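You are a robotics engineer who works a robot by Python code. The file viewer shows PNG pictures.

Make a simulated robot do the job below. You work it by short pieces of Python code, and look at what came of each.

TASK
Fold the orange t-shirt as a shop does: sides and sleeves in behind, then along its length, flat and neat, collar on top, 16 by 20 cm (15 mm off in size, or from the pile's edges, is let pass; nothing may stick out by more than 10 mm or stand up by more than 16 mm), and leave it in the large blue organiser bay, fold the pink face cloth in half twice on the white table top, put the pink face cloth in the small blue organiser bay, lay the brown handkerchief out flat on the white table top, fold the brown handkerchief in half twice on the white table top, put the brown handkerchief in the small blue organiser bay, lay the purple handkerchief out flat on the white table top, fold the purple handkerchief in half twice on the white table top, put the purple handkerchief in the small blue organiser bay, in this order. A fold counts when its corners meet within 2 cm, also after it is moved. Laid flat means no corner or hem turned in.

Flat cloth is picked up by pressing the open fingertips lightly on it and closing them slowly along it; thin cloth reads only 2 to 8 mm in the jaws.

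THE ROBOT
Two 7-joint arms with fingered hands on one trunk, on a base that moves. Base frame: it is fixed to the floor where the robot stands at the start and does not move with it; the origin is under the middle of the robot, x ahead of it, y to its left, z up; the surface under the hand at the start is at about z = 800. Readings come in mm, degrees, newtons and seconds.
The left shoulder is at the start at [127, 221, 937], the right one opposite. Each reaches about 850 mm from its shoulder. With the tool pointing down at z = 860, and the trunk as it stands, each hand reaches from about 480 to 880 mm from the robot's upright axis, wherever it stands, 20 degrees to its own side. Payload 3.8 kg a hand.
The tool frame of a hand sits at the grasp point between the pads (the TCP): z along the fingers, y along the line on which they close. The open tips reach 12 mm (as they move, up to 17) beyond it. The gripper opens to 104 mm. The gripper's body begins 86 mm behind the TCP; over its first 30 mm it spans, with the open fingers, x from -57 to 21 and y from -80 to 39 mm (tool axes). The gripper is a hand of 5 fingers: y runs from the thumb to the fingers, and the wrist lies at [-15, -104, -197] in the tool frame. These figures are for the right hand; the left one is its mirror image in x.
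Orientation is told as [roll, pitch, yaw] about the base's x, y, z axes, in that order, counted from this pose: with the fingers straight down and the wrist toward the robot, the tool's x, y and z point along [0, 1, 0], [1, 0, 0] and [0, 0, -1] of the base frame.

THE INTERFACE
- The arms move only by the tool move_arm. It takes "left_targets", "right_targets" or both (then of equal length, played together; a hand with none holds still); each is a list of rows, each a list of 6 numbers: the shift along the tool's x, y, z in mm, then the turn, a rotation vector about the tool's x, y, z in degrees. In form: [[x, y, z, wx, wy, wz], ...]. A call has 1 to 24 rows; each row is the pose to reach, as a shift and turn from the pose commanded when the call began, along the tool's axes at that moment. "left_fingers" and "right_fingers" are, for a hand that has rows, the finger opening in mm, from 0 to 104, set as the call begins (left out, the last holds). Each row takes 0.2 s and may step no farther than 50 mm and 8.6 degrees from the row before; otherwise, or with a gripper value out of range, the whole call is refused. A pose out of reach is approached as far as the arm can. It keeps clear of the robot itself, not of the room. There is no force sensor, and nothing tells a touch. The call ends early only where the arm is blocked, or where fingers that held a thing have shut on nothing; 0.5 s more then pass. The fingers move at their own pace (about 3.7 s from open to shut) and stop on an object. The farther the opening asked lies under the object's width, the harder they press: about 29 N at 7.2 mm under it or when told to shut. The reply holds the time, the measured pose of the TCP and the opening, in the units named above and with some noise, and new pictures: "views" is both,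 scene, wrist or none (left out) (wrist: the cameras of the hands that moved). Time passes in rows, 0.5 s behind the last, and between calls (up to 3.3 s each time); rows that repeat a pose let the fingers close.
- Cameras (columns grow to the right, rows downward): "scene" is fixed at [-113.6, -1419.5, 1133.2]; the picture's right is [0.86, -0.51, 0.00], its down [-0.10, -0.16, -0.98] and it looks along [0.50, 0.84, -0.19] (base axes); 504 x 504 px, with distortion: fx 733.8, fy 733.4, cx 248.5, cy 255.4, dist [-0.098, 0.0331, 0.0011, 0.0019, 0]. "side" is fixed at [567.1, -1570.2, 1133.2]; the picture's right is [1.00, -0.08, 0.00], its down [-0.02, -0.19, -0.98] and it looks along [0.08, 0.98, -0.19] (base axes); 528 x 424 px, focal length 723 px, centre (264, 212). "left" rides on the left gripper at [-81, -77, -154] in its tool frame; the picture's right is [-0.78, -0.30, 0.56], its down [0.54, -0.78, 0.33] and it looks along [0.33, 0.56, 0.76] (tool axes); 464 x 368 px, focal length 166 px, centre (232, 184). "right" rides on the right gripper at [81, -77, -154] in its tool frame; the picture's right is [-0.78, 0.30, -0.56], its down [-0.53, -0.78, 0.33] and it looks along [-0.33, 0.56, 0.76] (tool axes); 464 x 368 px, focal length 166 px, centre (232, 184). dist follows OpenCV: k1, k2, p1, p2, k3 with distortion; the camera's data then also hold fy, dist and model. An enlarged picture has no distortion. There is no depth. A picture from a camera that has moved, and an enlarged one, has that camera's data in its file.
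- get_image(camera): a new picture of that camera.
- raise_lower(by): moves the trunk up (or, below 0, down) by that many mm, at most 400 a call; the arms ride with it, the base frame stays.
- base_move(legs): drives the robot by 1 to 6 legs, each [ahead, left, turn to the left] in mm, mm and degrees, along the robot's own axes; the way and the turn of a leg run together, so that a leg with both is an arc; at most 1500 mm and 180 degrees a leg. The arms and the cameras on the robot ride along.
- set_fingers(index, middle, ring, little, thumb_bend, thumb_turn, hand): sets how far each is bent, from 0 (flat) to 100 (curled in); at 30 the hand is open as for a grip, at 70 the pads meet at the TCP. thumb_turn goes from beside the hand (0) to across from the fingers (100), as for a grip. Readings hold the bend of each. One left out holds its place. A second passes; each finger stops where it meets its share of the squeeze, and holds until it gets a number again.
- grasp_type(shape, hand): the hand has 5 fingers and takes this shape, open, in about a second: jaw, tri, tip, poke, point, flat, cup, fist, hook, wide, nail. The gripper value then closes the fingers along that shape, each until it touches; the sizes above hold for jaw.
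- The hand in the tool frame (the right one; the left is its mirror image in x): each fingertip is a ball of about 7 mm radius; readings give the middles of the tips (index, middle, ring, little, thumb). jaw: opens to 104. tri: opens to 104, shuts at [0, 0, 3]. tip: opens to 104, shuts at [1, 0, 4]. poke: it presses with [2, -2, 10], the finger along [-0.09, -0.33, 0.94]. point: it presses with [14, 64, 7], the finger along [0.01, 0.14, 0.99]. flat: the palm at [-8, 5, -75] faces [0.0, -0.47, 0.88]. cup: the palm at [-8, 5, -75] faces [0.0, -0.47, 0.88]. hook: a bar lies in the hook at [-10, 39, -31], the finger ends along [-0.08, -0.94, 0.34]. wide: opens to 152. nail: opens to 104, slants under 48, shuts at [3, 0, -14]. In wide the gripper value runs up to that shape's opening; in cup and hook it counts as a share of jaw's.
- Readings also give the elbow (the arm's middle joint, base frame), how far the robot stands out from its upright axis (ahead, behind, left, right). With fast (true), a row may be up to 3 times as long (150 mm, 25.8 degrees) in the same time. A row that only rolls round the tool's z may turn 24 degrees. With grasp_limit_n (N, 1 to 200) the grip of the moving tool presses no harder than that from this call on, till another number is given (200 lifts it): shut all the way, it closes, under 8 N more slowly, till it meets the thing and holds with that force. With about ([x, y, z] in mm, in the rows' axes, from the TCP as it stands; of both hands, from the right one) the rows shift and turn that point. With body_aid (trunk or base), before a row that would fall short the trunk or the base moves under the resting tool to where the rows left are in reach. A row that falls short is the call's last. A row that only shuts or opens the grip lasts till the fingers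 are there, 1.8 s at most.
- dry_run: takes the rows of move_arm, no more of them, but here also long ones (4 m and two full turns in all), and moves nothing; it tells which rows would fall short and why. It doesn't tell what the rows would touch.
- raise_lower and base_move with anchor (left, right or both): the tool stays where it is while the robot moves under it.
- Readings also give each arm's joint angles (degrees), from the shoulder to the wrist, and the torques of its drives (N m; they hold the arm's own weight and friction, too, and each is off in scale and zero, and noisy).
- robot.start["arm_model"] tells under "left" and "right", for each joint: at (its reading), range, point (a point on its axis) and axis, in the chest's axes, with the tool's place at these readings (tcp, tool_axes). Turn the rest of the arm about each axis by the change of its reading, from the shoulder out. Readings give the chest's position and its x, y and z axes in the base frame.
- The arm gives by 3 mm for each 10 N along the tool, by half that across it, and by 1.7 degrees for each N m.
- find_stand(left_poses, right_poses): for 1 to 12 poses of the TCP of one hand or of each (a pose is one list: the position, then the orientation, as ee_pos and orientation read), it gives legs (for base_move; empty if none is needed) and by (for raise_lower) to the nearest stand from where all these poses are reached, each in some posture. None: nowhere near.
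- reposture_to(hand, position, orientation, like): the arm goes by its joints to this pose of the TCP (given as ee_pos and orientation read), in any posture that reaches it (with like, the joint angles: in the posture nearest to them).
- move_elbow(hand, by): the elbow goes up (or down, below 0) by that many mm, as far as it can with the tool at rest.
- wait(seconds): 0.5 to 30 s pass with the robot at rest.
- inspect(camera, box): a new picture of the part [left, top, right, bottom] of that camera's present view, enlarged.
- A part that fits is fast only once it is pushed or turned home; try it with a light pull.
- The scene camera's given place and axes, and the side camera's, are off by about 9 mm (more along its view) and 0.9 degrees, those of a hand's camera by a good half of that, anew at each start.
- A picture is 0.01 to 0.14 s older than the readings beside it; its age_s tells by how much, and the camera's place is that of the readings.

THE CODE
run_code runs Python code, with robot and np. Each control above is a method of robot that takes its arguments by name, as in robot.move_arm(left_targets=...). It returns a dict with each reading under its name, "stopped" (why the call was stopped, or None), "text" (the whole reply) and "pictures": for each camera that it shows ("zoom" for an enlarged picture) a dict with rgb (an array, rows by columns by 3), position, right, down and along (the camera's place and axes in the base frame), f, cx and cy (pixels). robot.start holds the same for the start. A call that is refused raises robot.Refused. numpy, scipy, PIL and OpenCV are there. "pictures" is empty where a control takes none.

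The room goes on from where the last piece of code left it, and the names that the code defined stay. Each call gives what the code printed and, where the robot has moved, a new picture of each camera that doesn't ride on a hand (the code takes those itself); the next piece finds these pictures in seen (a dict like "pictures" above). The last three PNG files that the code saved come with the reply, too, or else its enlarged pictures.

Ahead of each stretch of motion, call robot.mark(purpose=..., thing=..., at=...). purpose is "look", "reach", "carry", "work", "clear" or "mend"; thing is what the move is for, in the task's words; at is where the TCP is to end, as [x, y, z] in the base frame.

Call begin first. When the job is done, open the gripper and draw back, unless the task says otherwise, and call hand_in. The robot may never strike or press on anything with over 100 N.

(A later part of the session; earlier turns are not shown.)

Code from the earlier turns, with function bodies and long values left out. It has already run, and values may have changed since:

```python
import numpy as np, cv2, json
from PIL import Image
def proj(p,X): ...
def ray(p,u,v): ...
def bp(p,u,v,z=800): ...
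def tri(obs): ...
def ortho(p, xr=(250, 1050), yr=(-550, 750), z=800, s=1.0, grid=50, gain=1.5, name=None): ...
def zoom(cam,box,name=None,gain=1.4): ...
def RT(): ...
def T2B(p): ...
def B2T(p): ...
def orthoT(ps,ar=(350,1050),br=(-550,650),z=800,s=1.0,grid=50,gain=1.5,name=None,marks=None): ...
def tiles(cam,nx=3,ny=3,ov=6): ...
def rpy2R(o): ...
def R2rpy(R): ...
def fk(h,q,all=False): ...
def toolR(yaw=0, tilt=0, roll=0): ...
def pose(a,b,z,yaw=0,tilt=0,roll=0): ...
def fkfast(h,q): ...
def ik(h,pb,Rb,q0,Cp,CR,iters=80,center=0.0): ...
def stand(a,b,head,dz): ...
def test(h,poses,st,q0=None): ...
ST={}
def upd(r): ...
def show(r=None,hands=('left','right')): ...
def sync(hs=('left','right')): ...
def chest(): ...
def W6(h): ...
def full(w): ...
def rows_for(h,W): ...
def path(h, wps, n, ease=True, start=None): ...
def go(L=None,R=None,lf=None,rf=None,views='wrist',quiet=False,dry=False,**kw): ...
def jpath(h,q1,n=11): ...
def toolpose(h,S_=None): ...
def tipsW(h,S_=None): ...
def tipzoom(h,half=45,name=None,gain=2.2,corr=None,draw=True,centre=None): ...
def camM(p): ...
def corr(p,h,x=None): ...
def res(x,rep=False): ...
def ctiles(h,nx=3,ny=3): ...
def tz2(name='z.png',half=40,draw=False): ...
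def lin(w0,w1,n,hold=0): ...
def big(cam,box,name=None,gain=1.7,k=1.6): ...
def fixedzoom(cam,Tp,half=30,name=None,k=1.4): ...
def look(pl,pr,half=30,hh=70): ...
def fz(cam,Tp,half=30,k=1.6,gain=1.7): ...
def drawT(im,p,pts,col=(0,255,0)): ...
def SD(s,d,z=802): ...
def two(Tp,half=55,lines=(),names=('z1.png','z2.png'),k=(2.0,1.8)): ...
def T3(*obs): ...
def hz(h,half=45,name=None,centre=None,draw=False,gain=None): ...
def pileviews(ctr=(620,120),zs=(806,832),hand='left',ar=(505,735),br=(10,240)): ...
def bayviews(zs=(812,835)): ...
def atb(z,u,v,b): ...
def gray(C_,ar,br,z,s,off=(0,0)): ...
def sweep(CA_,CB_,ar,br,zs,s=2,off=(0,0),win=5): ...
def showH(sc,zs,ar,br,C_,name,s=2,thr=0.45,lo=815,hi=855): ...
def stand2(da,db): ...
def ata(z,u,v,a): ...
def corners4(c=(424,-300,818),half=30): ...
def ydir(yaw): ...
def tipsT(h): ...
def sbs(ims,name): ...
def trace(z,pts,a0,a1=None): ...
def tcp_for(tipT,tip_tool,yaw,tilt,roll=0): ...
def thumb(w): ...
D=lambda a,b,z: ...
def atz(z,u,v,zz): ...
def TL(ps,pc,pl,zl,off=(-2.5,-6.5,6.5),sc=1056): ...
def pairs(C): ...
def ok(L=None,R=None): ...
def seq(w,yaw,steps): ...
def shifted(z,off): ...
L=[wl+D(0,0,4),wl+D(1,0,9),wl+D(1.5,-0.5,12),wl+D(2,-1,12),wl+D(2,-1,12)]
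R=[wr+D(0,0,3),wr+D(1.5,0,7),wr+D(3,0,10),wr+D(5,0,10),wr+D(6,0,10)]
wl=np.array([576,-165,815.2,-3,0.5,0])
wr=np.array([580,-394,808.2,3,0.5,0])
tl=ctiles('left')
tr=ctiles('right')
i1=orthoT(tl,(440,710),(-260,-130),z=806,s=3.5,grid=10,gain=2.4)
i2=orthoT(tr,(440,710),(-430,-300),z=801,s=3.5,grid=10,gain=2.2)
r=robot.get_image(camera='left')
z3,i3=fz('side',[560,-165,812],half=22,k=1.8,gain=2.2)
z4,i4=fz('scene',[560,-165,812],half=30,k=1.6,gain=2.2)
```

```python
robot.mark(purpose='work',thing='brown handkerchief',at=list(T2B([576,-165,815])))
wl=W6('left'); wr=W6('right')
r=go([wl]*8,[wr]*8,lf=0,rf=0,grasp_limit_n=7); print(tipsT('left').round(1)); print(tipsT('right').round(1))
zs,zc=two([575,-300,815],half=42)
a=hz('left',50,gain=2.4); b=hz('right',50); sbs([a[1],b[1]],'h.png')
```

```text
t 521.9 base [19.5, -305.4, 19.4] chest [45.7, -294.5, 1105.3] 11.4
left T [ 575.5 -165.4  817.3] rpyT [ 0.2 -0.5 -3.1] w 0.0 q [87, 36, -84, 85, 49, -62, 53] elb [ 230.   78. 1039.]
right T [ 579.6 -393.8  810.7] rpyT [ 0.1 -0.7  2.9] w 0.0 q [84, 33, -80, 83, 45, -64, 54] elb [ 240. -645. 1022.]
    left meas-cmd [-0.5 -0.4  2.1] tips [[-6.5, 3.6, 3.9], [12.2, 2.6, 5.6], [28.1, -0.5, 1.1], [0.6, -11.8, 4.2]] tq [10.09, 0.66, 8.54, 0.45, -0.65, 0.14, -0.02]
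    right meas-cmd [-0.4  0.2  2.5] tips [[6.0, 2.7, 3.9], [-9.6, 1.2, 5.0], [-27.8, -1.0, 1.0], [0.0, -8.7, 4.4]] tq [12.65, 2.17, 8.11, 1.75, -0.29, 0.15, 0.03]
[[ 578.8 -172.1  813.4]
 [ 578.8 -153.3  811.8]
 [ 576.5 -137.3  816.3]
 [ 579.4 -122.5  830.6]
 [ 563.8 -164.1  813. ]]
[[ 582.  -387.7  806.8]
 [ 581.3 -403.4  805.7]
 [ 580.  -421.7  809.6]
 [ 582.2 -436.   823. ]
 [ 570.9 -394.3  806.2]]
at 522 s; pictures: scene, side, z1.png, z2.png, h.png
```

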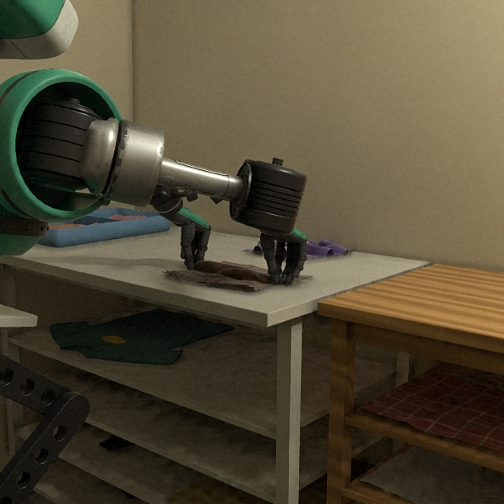

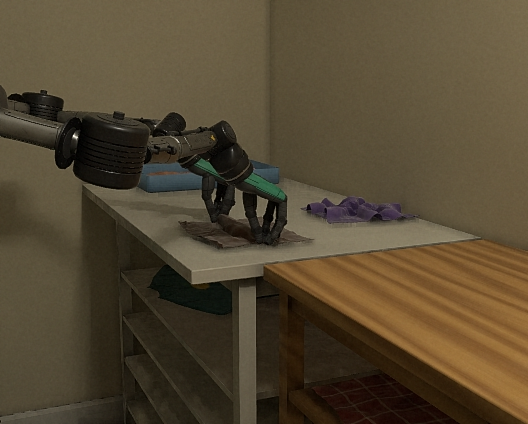

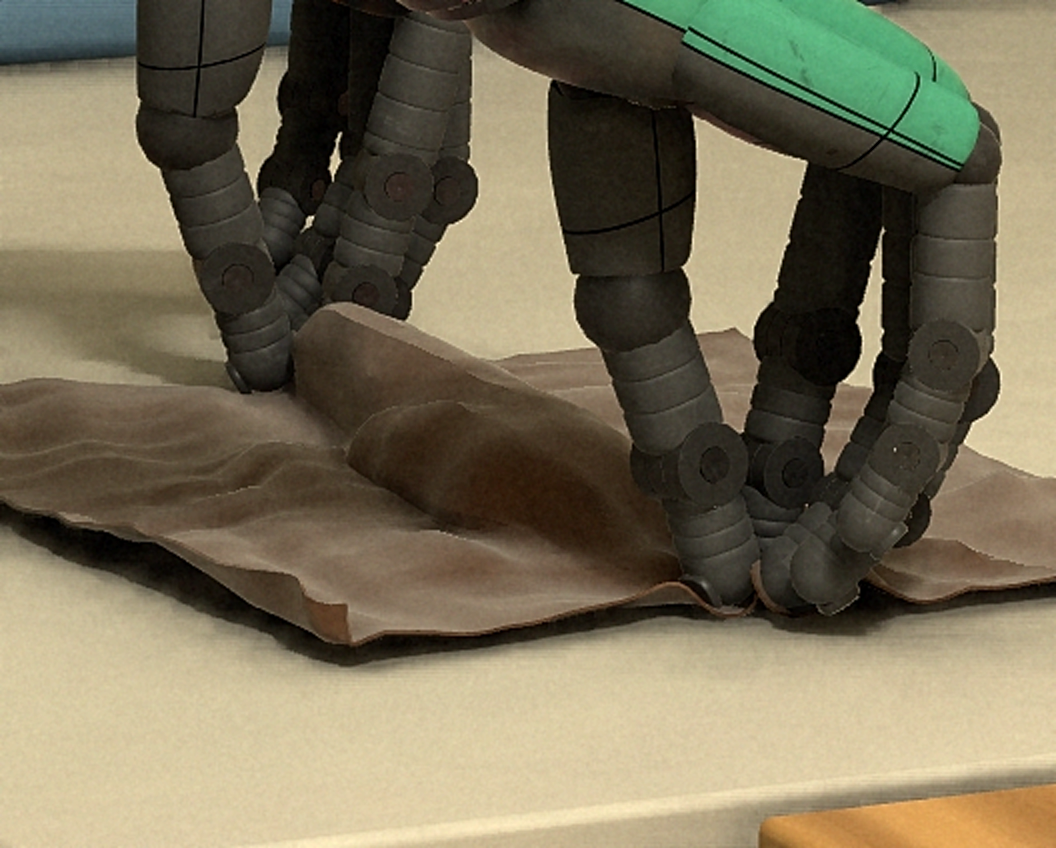

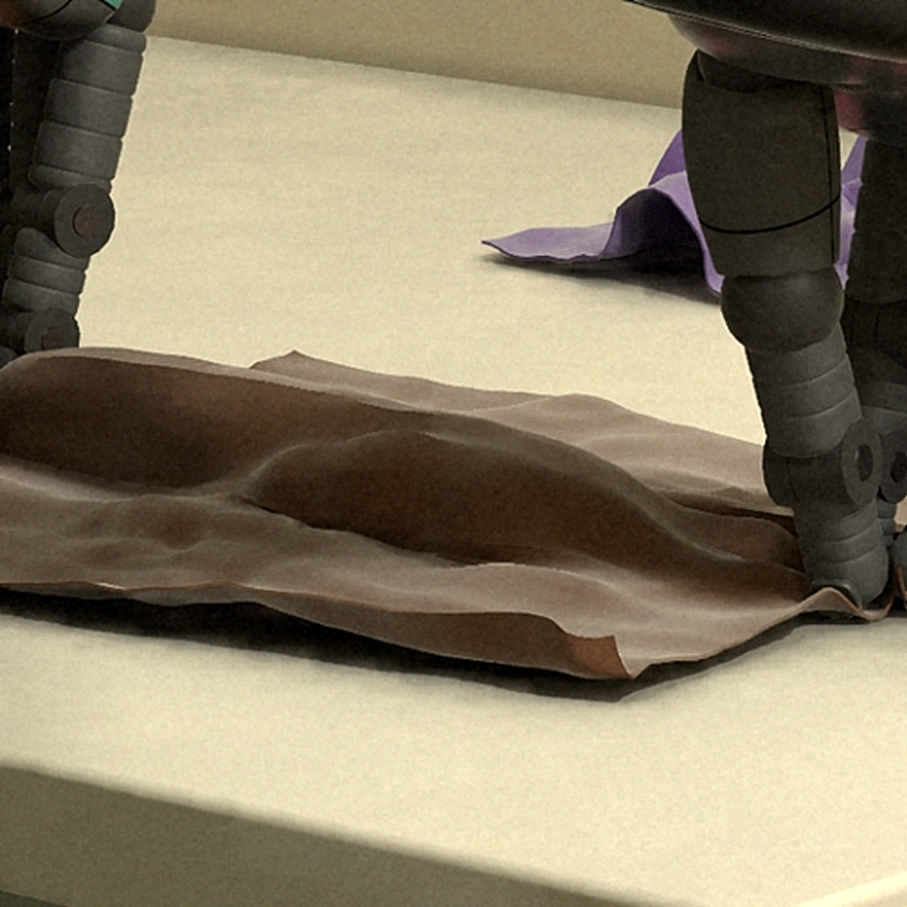

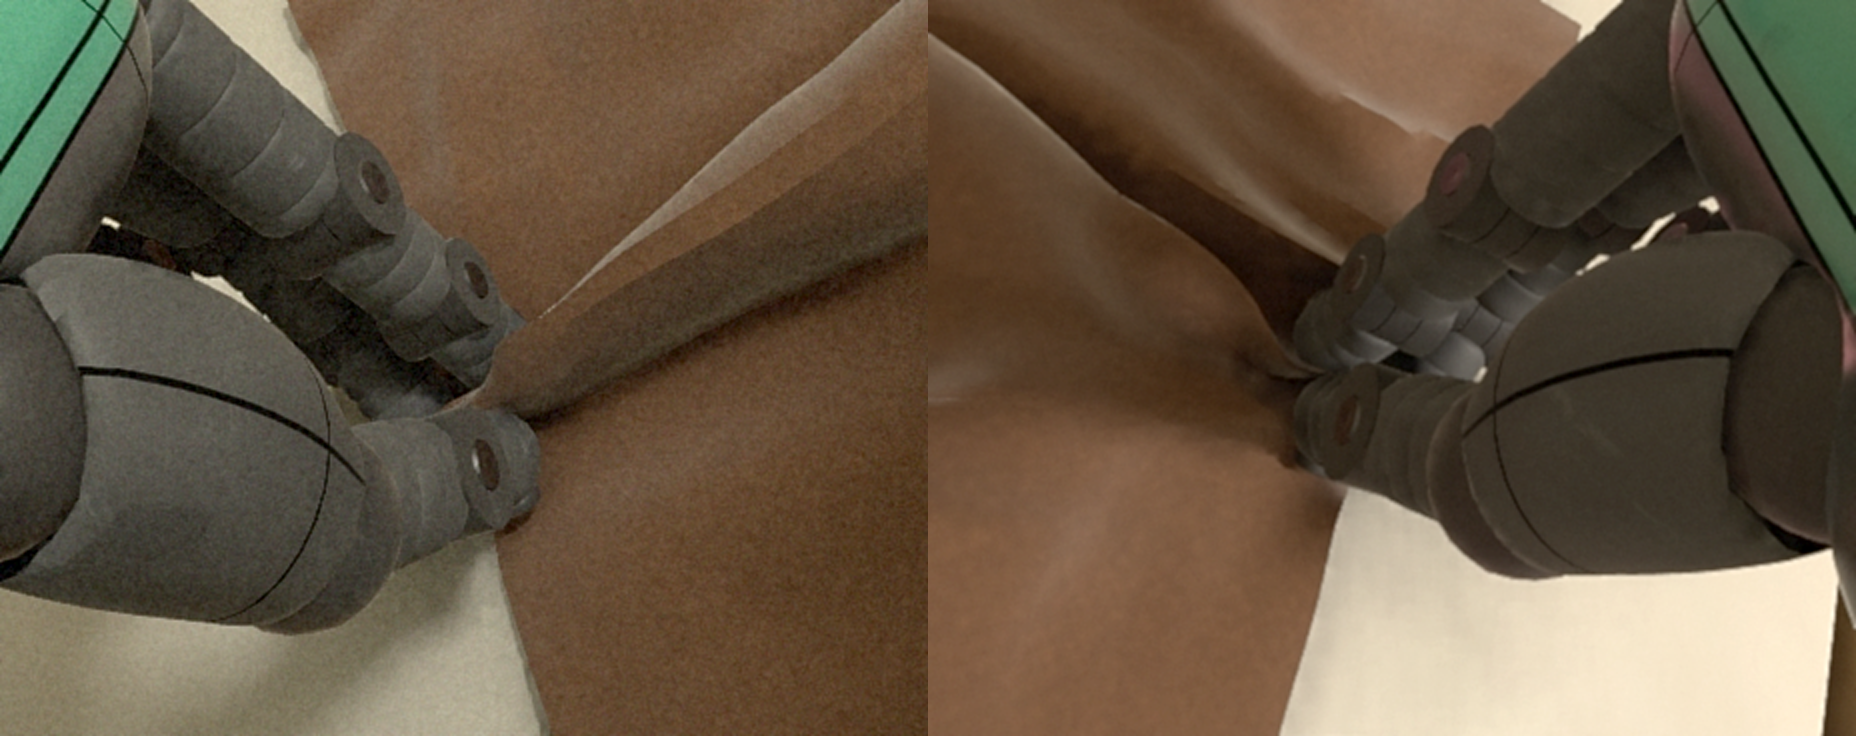

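```python
robot.mark(purpose='work',thing='brown handkerchief',at=list(T2B([566,-165,940])))
L=path('left',[[575,-165.5,835,-3,0.5,0],[571,-165.5,890,-3,1,0],[566,-165.5,940,-3,2,0]],10)
R=path('right',[[579,-394,831,3,0.5,0],[574,-394,892,3,1,0],[569,-394,945,3,2,0]],10)
r=go(L,R)
zs,zc=two([570,-290,875],half=56)
```

```text
t 524.4 base [19.5, -305.4, 19.4] chest [46.5, -294.1, 1104.8] 11.5
left T [ 565.2 -165.4  940.5] rpyT [ 0.1 -2.  -3. ] w 0.0 q [97, 39, -78, 91, 57, -73, 51] elb [ 230.   90. 1085.]
right T [ 568.6 -393.   945.7] rpyT [ 0.2 -1.9  2.9] w 0.0 q [95, 35, -74, 90, 55, -77, 51] elb [ 245. -656. 1076.]
    left meas-cmd [-0.8  0.1  0.5] tips [[-6.5, 3.6, 3.9], [12.2, 2.6, 5.6], [28.1, -0.5, 1.1], [0.6, -11.8, 4.2]] tq [11.19, 0.39, 10.33, 0.29, -0.8, 0.33, 0.0]
    right meas-cmd [-0.4  1.   0.7] tips [[6.0, 2.7, 3.9], [-9.6, 1.2, 5.0], [-27.8, -1.0, 1.0], [0.0, -8.7, 4.4]] tq [14.56, 1.27, 10.32, 1.18, -0.53, 0.44, 0.05]
at 525 s; pictures: scene, side, z1.png, z2.png
```

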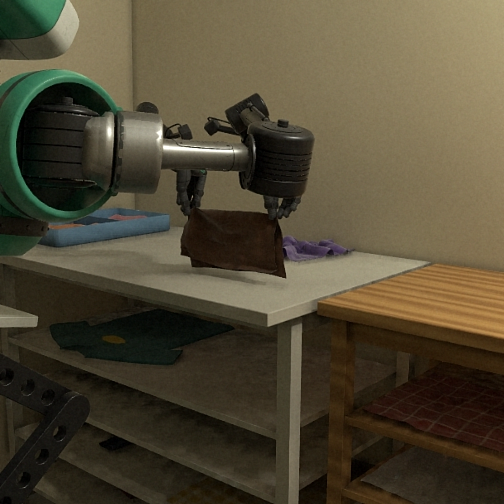

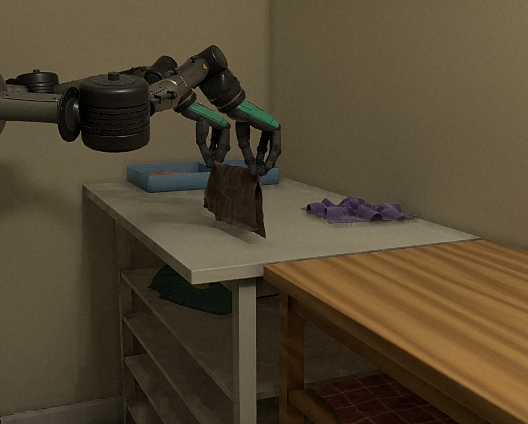

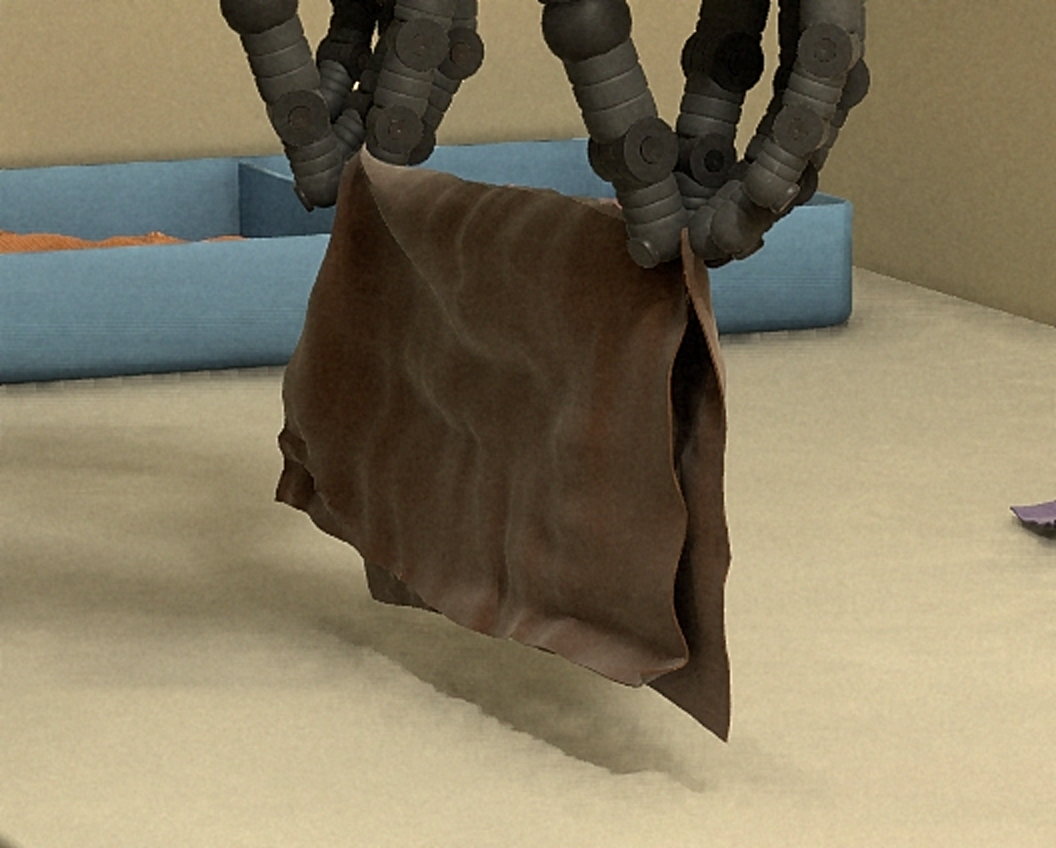

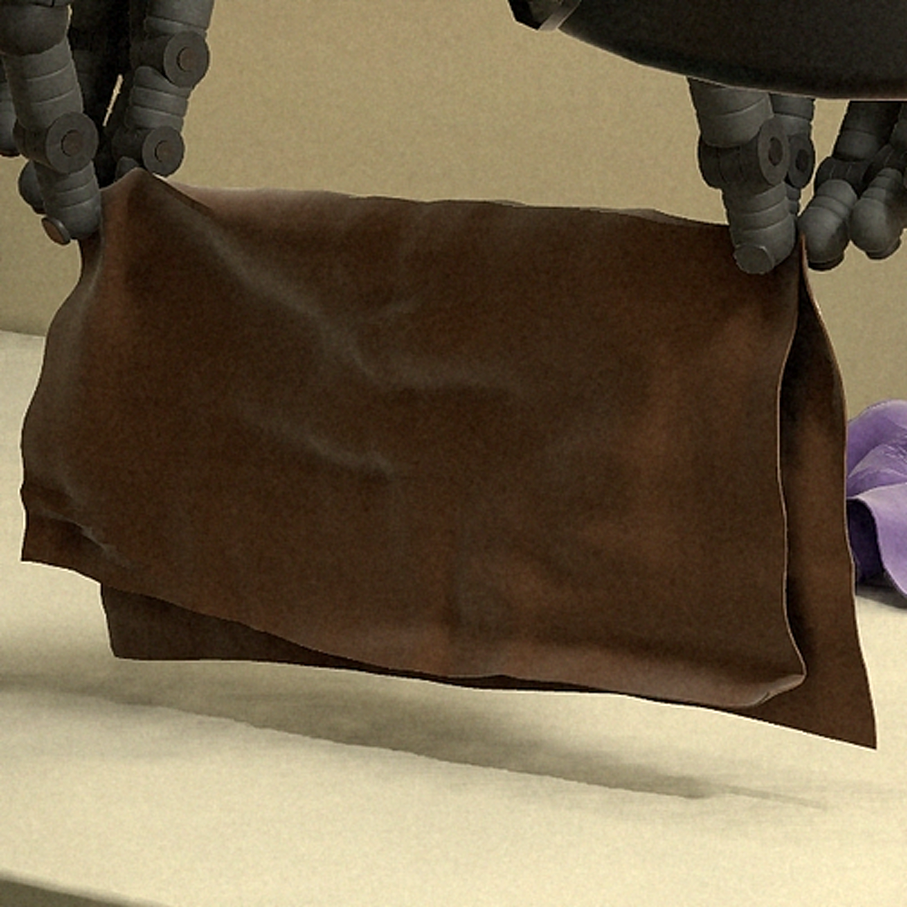

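```python
NL=T3((zs,276,500),(zc,22,559)); FL=T3((zs,372,599),(zc,116,657))
NRh=T3((zs,688,662),(zc,804,681)); NR=T3((zs,641,686),(zc,752,705)); FR=T3((zs,727,742),(zc,876,748))
AL=T3((zs,361,152),(zc,138,168)); AR=T3((zs,686,228),(zc,803,236))
for n_,p in (('NL',NL),('FL',FL)): print(n_,np.linalg.norm(p-np.array([565,-156,938])))
for n_,p in (('NRh',NRh),('NR',NR),('FR',FR)): print(n_,np.linalg.norm(p-AR))
```

```text
[ 541.5 -155.4  834.3] [array([-0.2, -0.8]), array([0.5, 0.6])]
[ 567.7 -165.   804.1] [array([-0.2, -1.3]), array([0.5, 1.2])]
[ 565.3 -409.3  832.7] [array([-0.3,  1.5]), array([ 0.3, -1.8])]
[ 556.  -400.3  826.1] [array([-0.2, -1. ]), array([0.5, 0.9])]
[ 566.6 -431.3  817.5] [array([-0.2, -3.2]), array([0.6, 3. ])]
[ 560.  -183.   941.2] [array([-0.2, -4.8]), array([0.6, 5. ])]
[ 566.6 -406.3  944.2] [array([-0.3,  2.5]), array([ 0.4, -2.7])]
NL 106.3475109752741
FL 134.2558118940322
NRh 111.48553116954679
NR 118.64563001745015
FR 129.13772744416275
at 525 s; pictures: none, as the robot has not moved
```

```python
robot.mark(purpose='mend',thing='brown handkerchief',at=list(T2B([372,-165.5,905])))
L=path('left',[[480,-165.5,955,-3,2,0],[395,-165.5,948,-3,2,0],[372,-165.5,925,-3,2,0],[372,-165.5,895,-3,2,0]],13)
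R=path('right',[[482,-394,955,3,2,0],[397,-394,946,3,2,0],[372,-394,922,3,2,0],[372,-394,891,3,2,0]],13)
o=ok(L,R); print(o[0] or o[1])
if o[0]:
    r=go(L,R)
    zs,zc=two([400,-290,830],half=56)
    tl=ctiles('left'); tr=ctiles('right')
    i1=orthoT(tl,(340,460),(-260,-60),z=803.5,s=4,grid=10,gain=2.0); i2=orthoT(tr,(340,460),(-520,-320),z=798,s=4,grid=10,gain=1.8); sbs([i1,i2],'o.png')
```

```text
True
t 528.0 base [19.5, -305.4, 19.4] chest [46.1, -294.1, 1105.7] 11.4
left T [ 371.5 -165.4  895. ] rpyT [ 0.2 -2.1 -2.9] w 0.0 q [91, 60, -82, 137, 48, -82, 75] elb [ 155.  166. 1071.]
right T [ 371.3 -393.8  891. ] rpyT [ 0.  -2.1  2.9] w 0.0 q [86, 54, -78, 136, 46, -87, 77] elb [ 179. -732. 1054.]
    left meas-cmd [-0.5  0.1 -0. ] tips [[-6.5, 3.6, 3.9], [12.2, 2.6, 5.6], [28.1, -0.5, 1.1], [0.6, -11.8, 4.2]] tq [7.1, 0.18, 8.54, 0.31, -1.12, 0.19, 0.02]
    right meas-cmd [-0.7  0.2  0. ] tips [[6.0, 2.7, 3.9], [-9.6, 1.2, 5.0], [-27.8, -1.0, 1.0], [0.0, -8.7, 4.4]] tq [9.87, 2.47, 8.92, 0.96, -0.96, 0.29, 0.09]
at 529 s; pictures: scene, side, z1.png, z2.png, o.png
```

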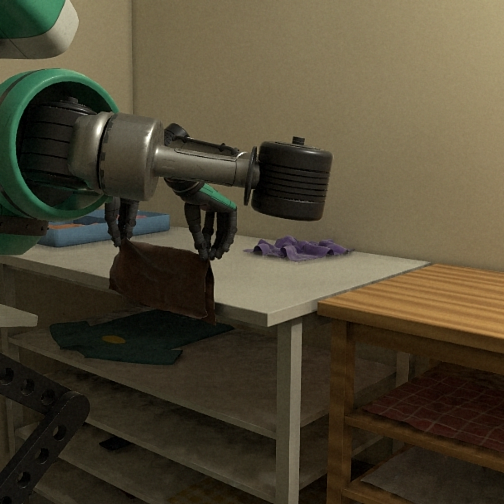

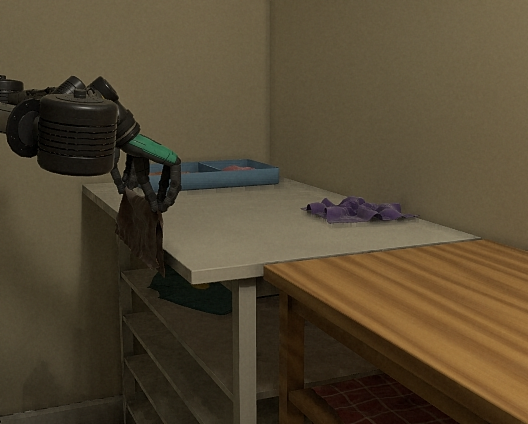

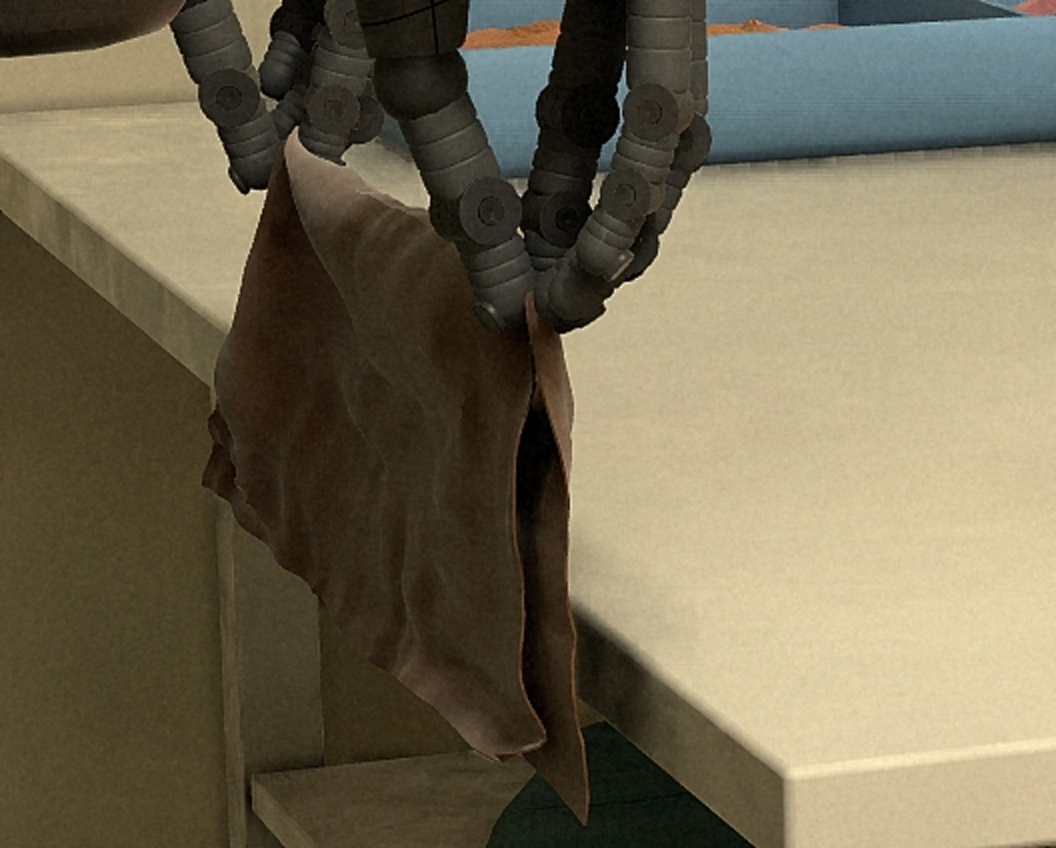

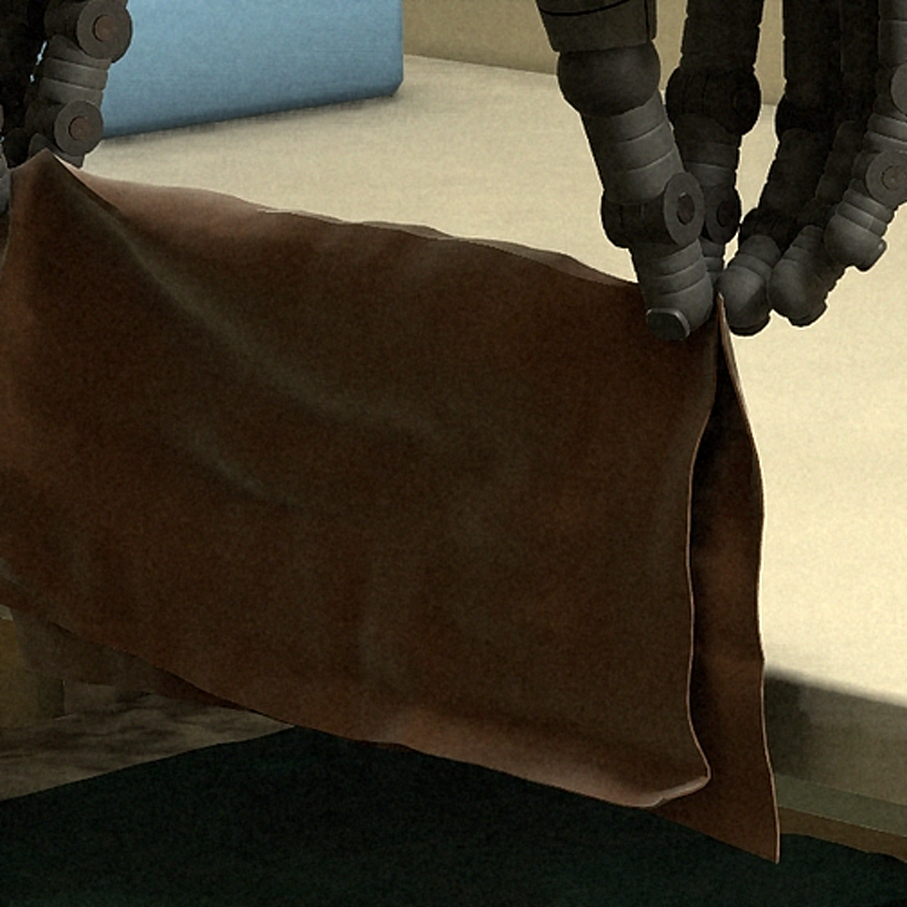

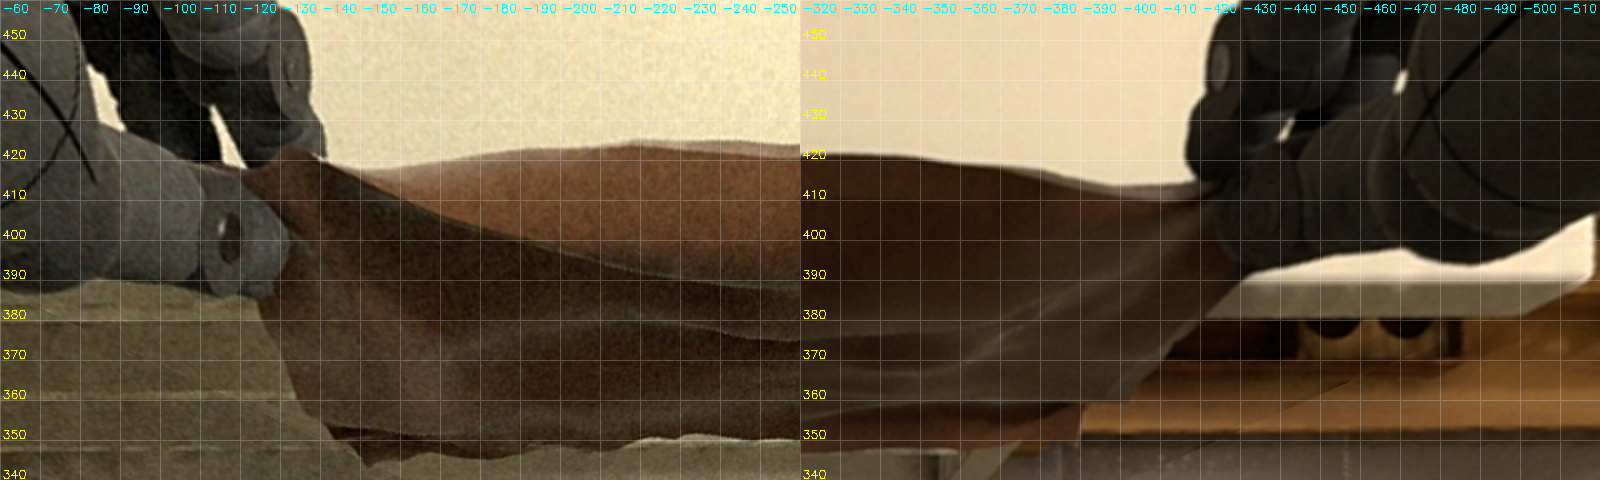

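```python
print(W6('left').round(1),W6('right').round(1))
robot.mark(purpose='mend',thing='brown handkerchief',at=list(T2B([476,-165.5,821])))
L=path('left',[[398,-165.5,876,-3,1,0],[435,-165.5,851,-3,0,0],[462,-165.5,831,-3,-1,0],[476,-165.5,821,-3,-1,0]],12)
R=path('right',[[398,-394,871,3,1,0],[436,-394,845,3,0,0],[464,-394,825,3,-1,0],[478,-394,815,3,-1,0]],12)
o=ok(L,R); print(o[0] or o[1])
if o[0]:
    r=go(L,R)
    zs,zc=two([420,-290,810],half=52)
    tl=ctiles('left'); tr=ctiles('right')
    i1=orthoT(tl,(330,510),(-260,-100),z=806,s=4.5,grid=10,gain=2.4); i2=orthoT(tr,(330,510),(-460,-300),z=800,s=4.5,grid=10,gain=2.2); sbs([i1,i2],'o.png')
```

```text
[ 372.  -165.5  895.    -3.     2.     0. ] [ 372. -394.  891.    3.    2.    0.]
True
t 531.5 base [19.5, -305.4, 19.4] chest [46.0, -294.2, 1105.3] 11.4
left T [ 475.6 -166.   821.6] rpyT [ 0.1  0.7 -3. ] w 0.0 q [88, 48, -87, 110, 46, -69, 66] elb [ 194.  128. 1048.]
right T [ 477.8 -393.4  815.7] rpyT [-0.1  0.8  3. ] w 0.0 q [83, 44, -82, 109, 43, -73, 66] elb [ 208. -696. 1028.]
    left meas-cmd [-0.4 -0.5  0.6] tips [[-6.5, 3.6, 3.9], [12.2, 2.6, 5.6], [28.1, -0.5, 1.1], [0.6, -11.8, 4.2]] tq [8.86, 0.97, 9.86, 0.97, -1.02, 0.23, 0.05]
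    right meas-cmd [-0.2  0.6  0.7] tips [[6.0, 2.7, 3.9], [-9.6, 1.2, 5.0], [-27.8, -1.0, 1.0], [0.0, -8.7, 4.4]] tq [11.63, 2.72, 10.56, 2.77, -0.85, 0.35, 0.12]
at 532 s; pictures: scene, side, z1.png, z2.png, o.png
```

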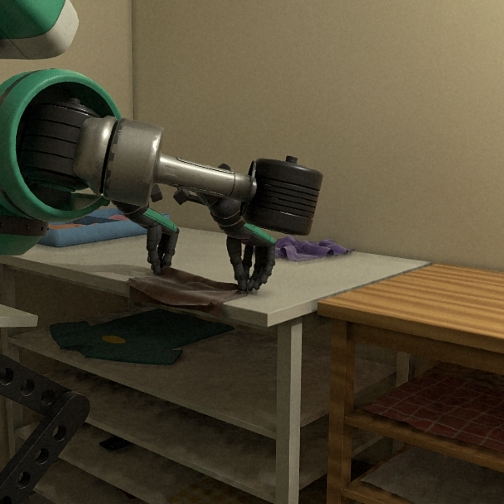

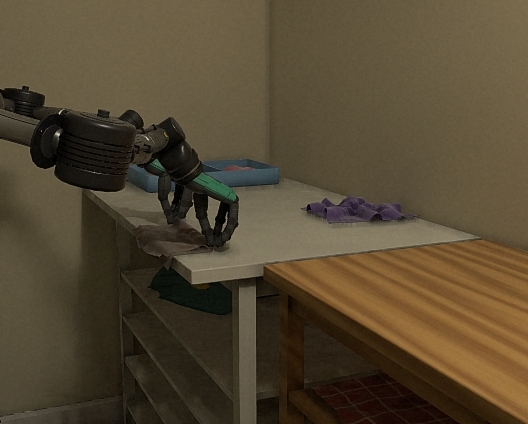

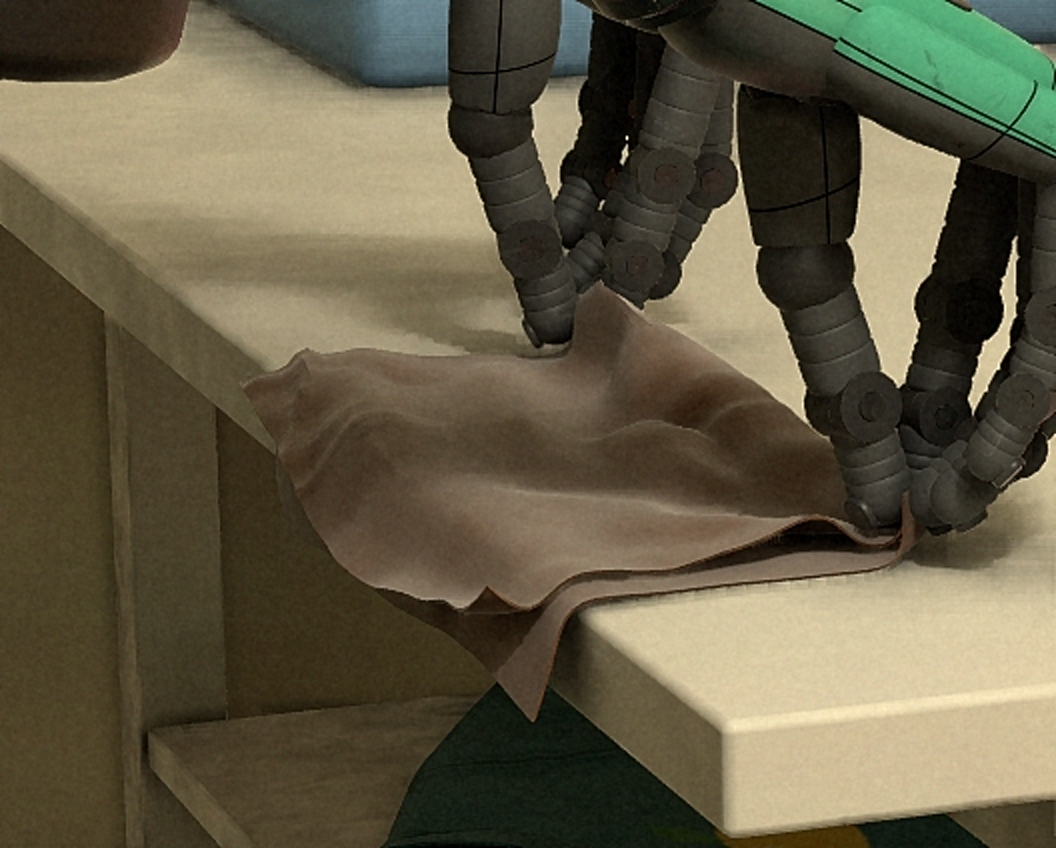

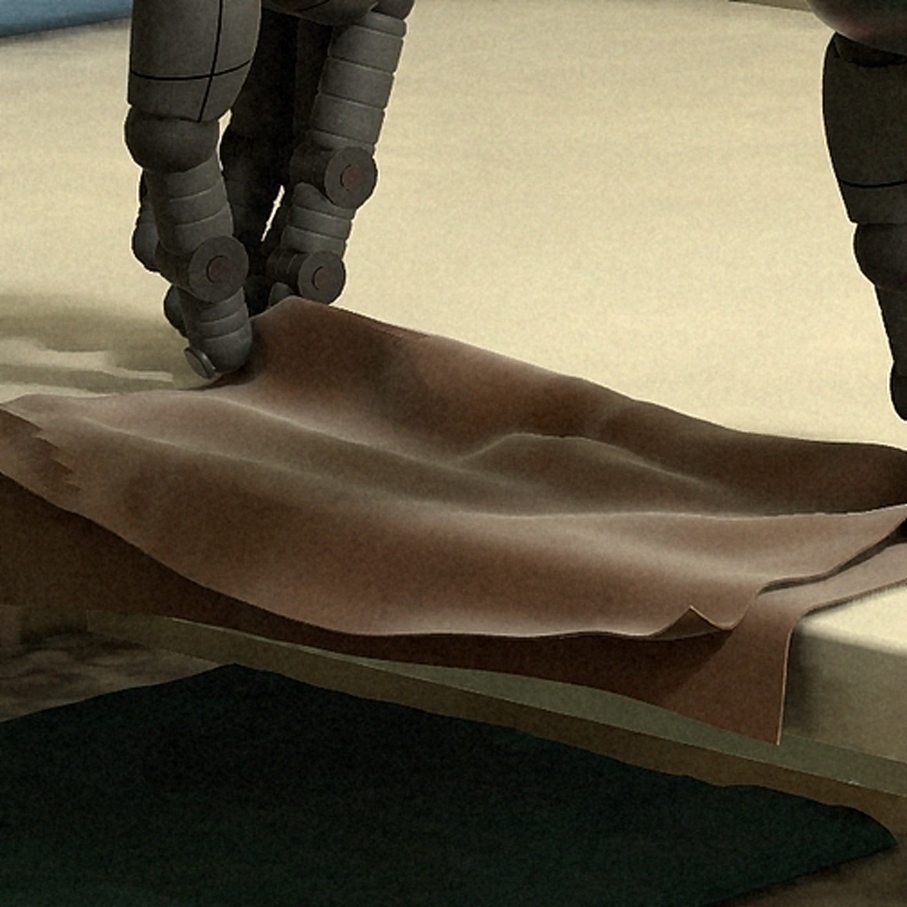

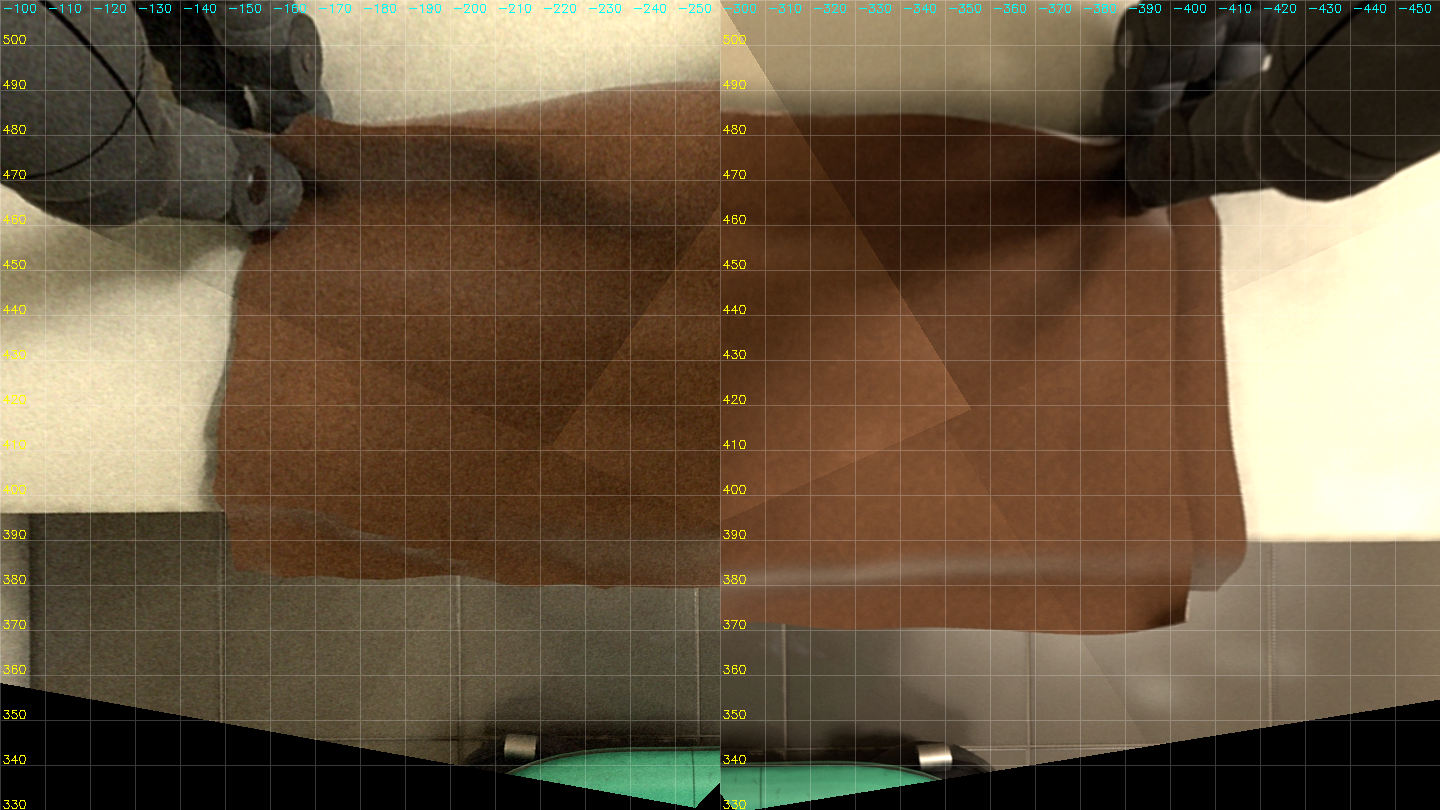

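```python
def fing(w): return [0,w/2+7.7,4.0]
robot.mark(purpose='mend',thing='brown handkerchief',at=list(T2B([389.5,-164,805])))
pl=np.array(tcp_for([412,-165,813.0],fing(32),-3,30)); pr=np.array(tcp_for([399,-392,807.0],fing(32),3,30)); print(pl.round(1),pr.round(1))
wl=W6('left'); wr=W6('right')
L=[wl+D(1,0,1),wl+D(2,0,3)]+list(path('left',[[470,-165,846,-3,5,0],[425,-164,850,-3,18,0],pl+D(0,0,26),pl],14,start=wl+D(2,0,3)))
R=[wr+D(1,0,1),wr+D(2,0,3)]+list(path('right',[[470,-394,840,3,5,0],[417,-393,844,3,18,0],pr+D(0,0,26),pr],14,start=wr+D(2,0,3)))
o=ok(L,R); print(o[0] or o[1])
if o[0]:
    r=go(L,R,lf=32,rf=32,grasp_limit_n=12); print(tipsT('left').round(1)); print(tipsT('right').round(1))
    z3,i3=fz('side',[390,-392,802],half=18,k=1.3,gain=2.3); z4,i4=fz('scene',[390,-392,802],half=20,k=1.3,gain=2.3); sbs([i3,i4],'z1.png')
    z5,i5=fz('side',[392,-165,805],half=18,k=1.3,gain=2.3); z6,i6=fz('scene',[392,-165,805],half=20,k=1.3,gain=2.3); sbs([i5,i6],'z2.png')
    a=hz('left',55,gain=2.6); b=hz('right',55,gain=2.4); sbs([a[1],b[1]],'h.png')
```

```text
[ 389.5 -163.8  804.6   -3.    30.     0. ] [ 376.5 -393.2  798.6    3.    30.     0. ]
True
t 535.1 base [19.5, -305.4, 19.4] chest [45.9, -294.3, 1105.9] 11.4
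left T [ 389.4 -163.9  804.8] rpyT [  0.2 -30.1  -3.1] w 31.8 q [71, 61, -99, 137, -16, -74, 96] elb [ 126.  169. 1009.]
right T [ 375.7 -392.7  799. ] rpyT [ -0.1 -30.2   3. ] w 31.0 q [67, 55, -97, 137, -18, -81, 96] elb [ 144. -736.  986.]
    left meas-cmd [-0.2 -0.1  0.2] tips [[-5.8, 23.3, 4.4], [11.0, 22.6, 3.4], [27.6, 23.3, -0.3], [-0.3, -23.4, 2.6]] tq [5.85, 2.03, 7.18, 2.58, -1.48, 0.0, 0.05]
    right meas-cmd [-0.8  0.5  0.4] tips [[6.0, 22.8, 3.5], [-10.4, 22.1, 4.8], [-28.0, 23.6, 1.2], [0.4, -24.4, 2.9]] tq [7.42, 2.95, 6.99, 5.88, -1.26, -0.09, 0.1]
[[ 411.4 -170.9  812.7]
 [ 411.2 -154.   813.2]
 [ 410.8 -137.4  816.8]
 [ 407.1 -121.5  827.4]
 [ 370.4 -163.2  790.8]]
[[ 396.8 -385.6  807.4]
 [ 397.7 -402.   806. ]
 [ 398.1 -419.6  809.9]
 [ 393.8 -435.3  822.4]
 [ 356.1 -393.3  784.2]]
at 535 s; pictures: scene, side, z1.png, z2.png, h.png
```

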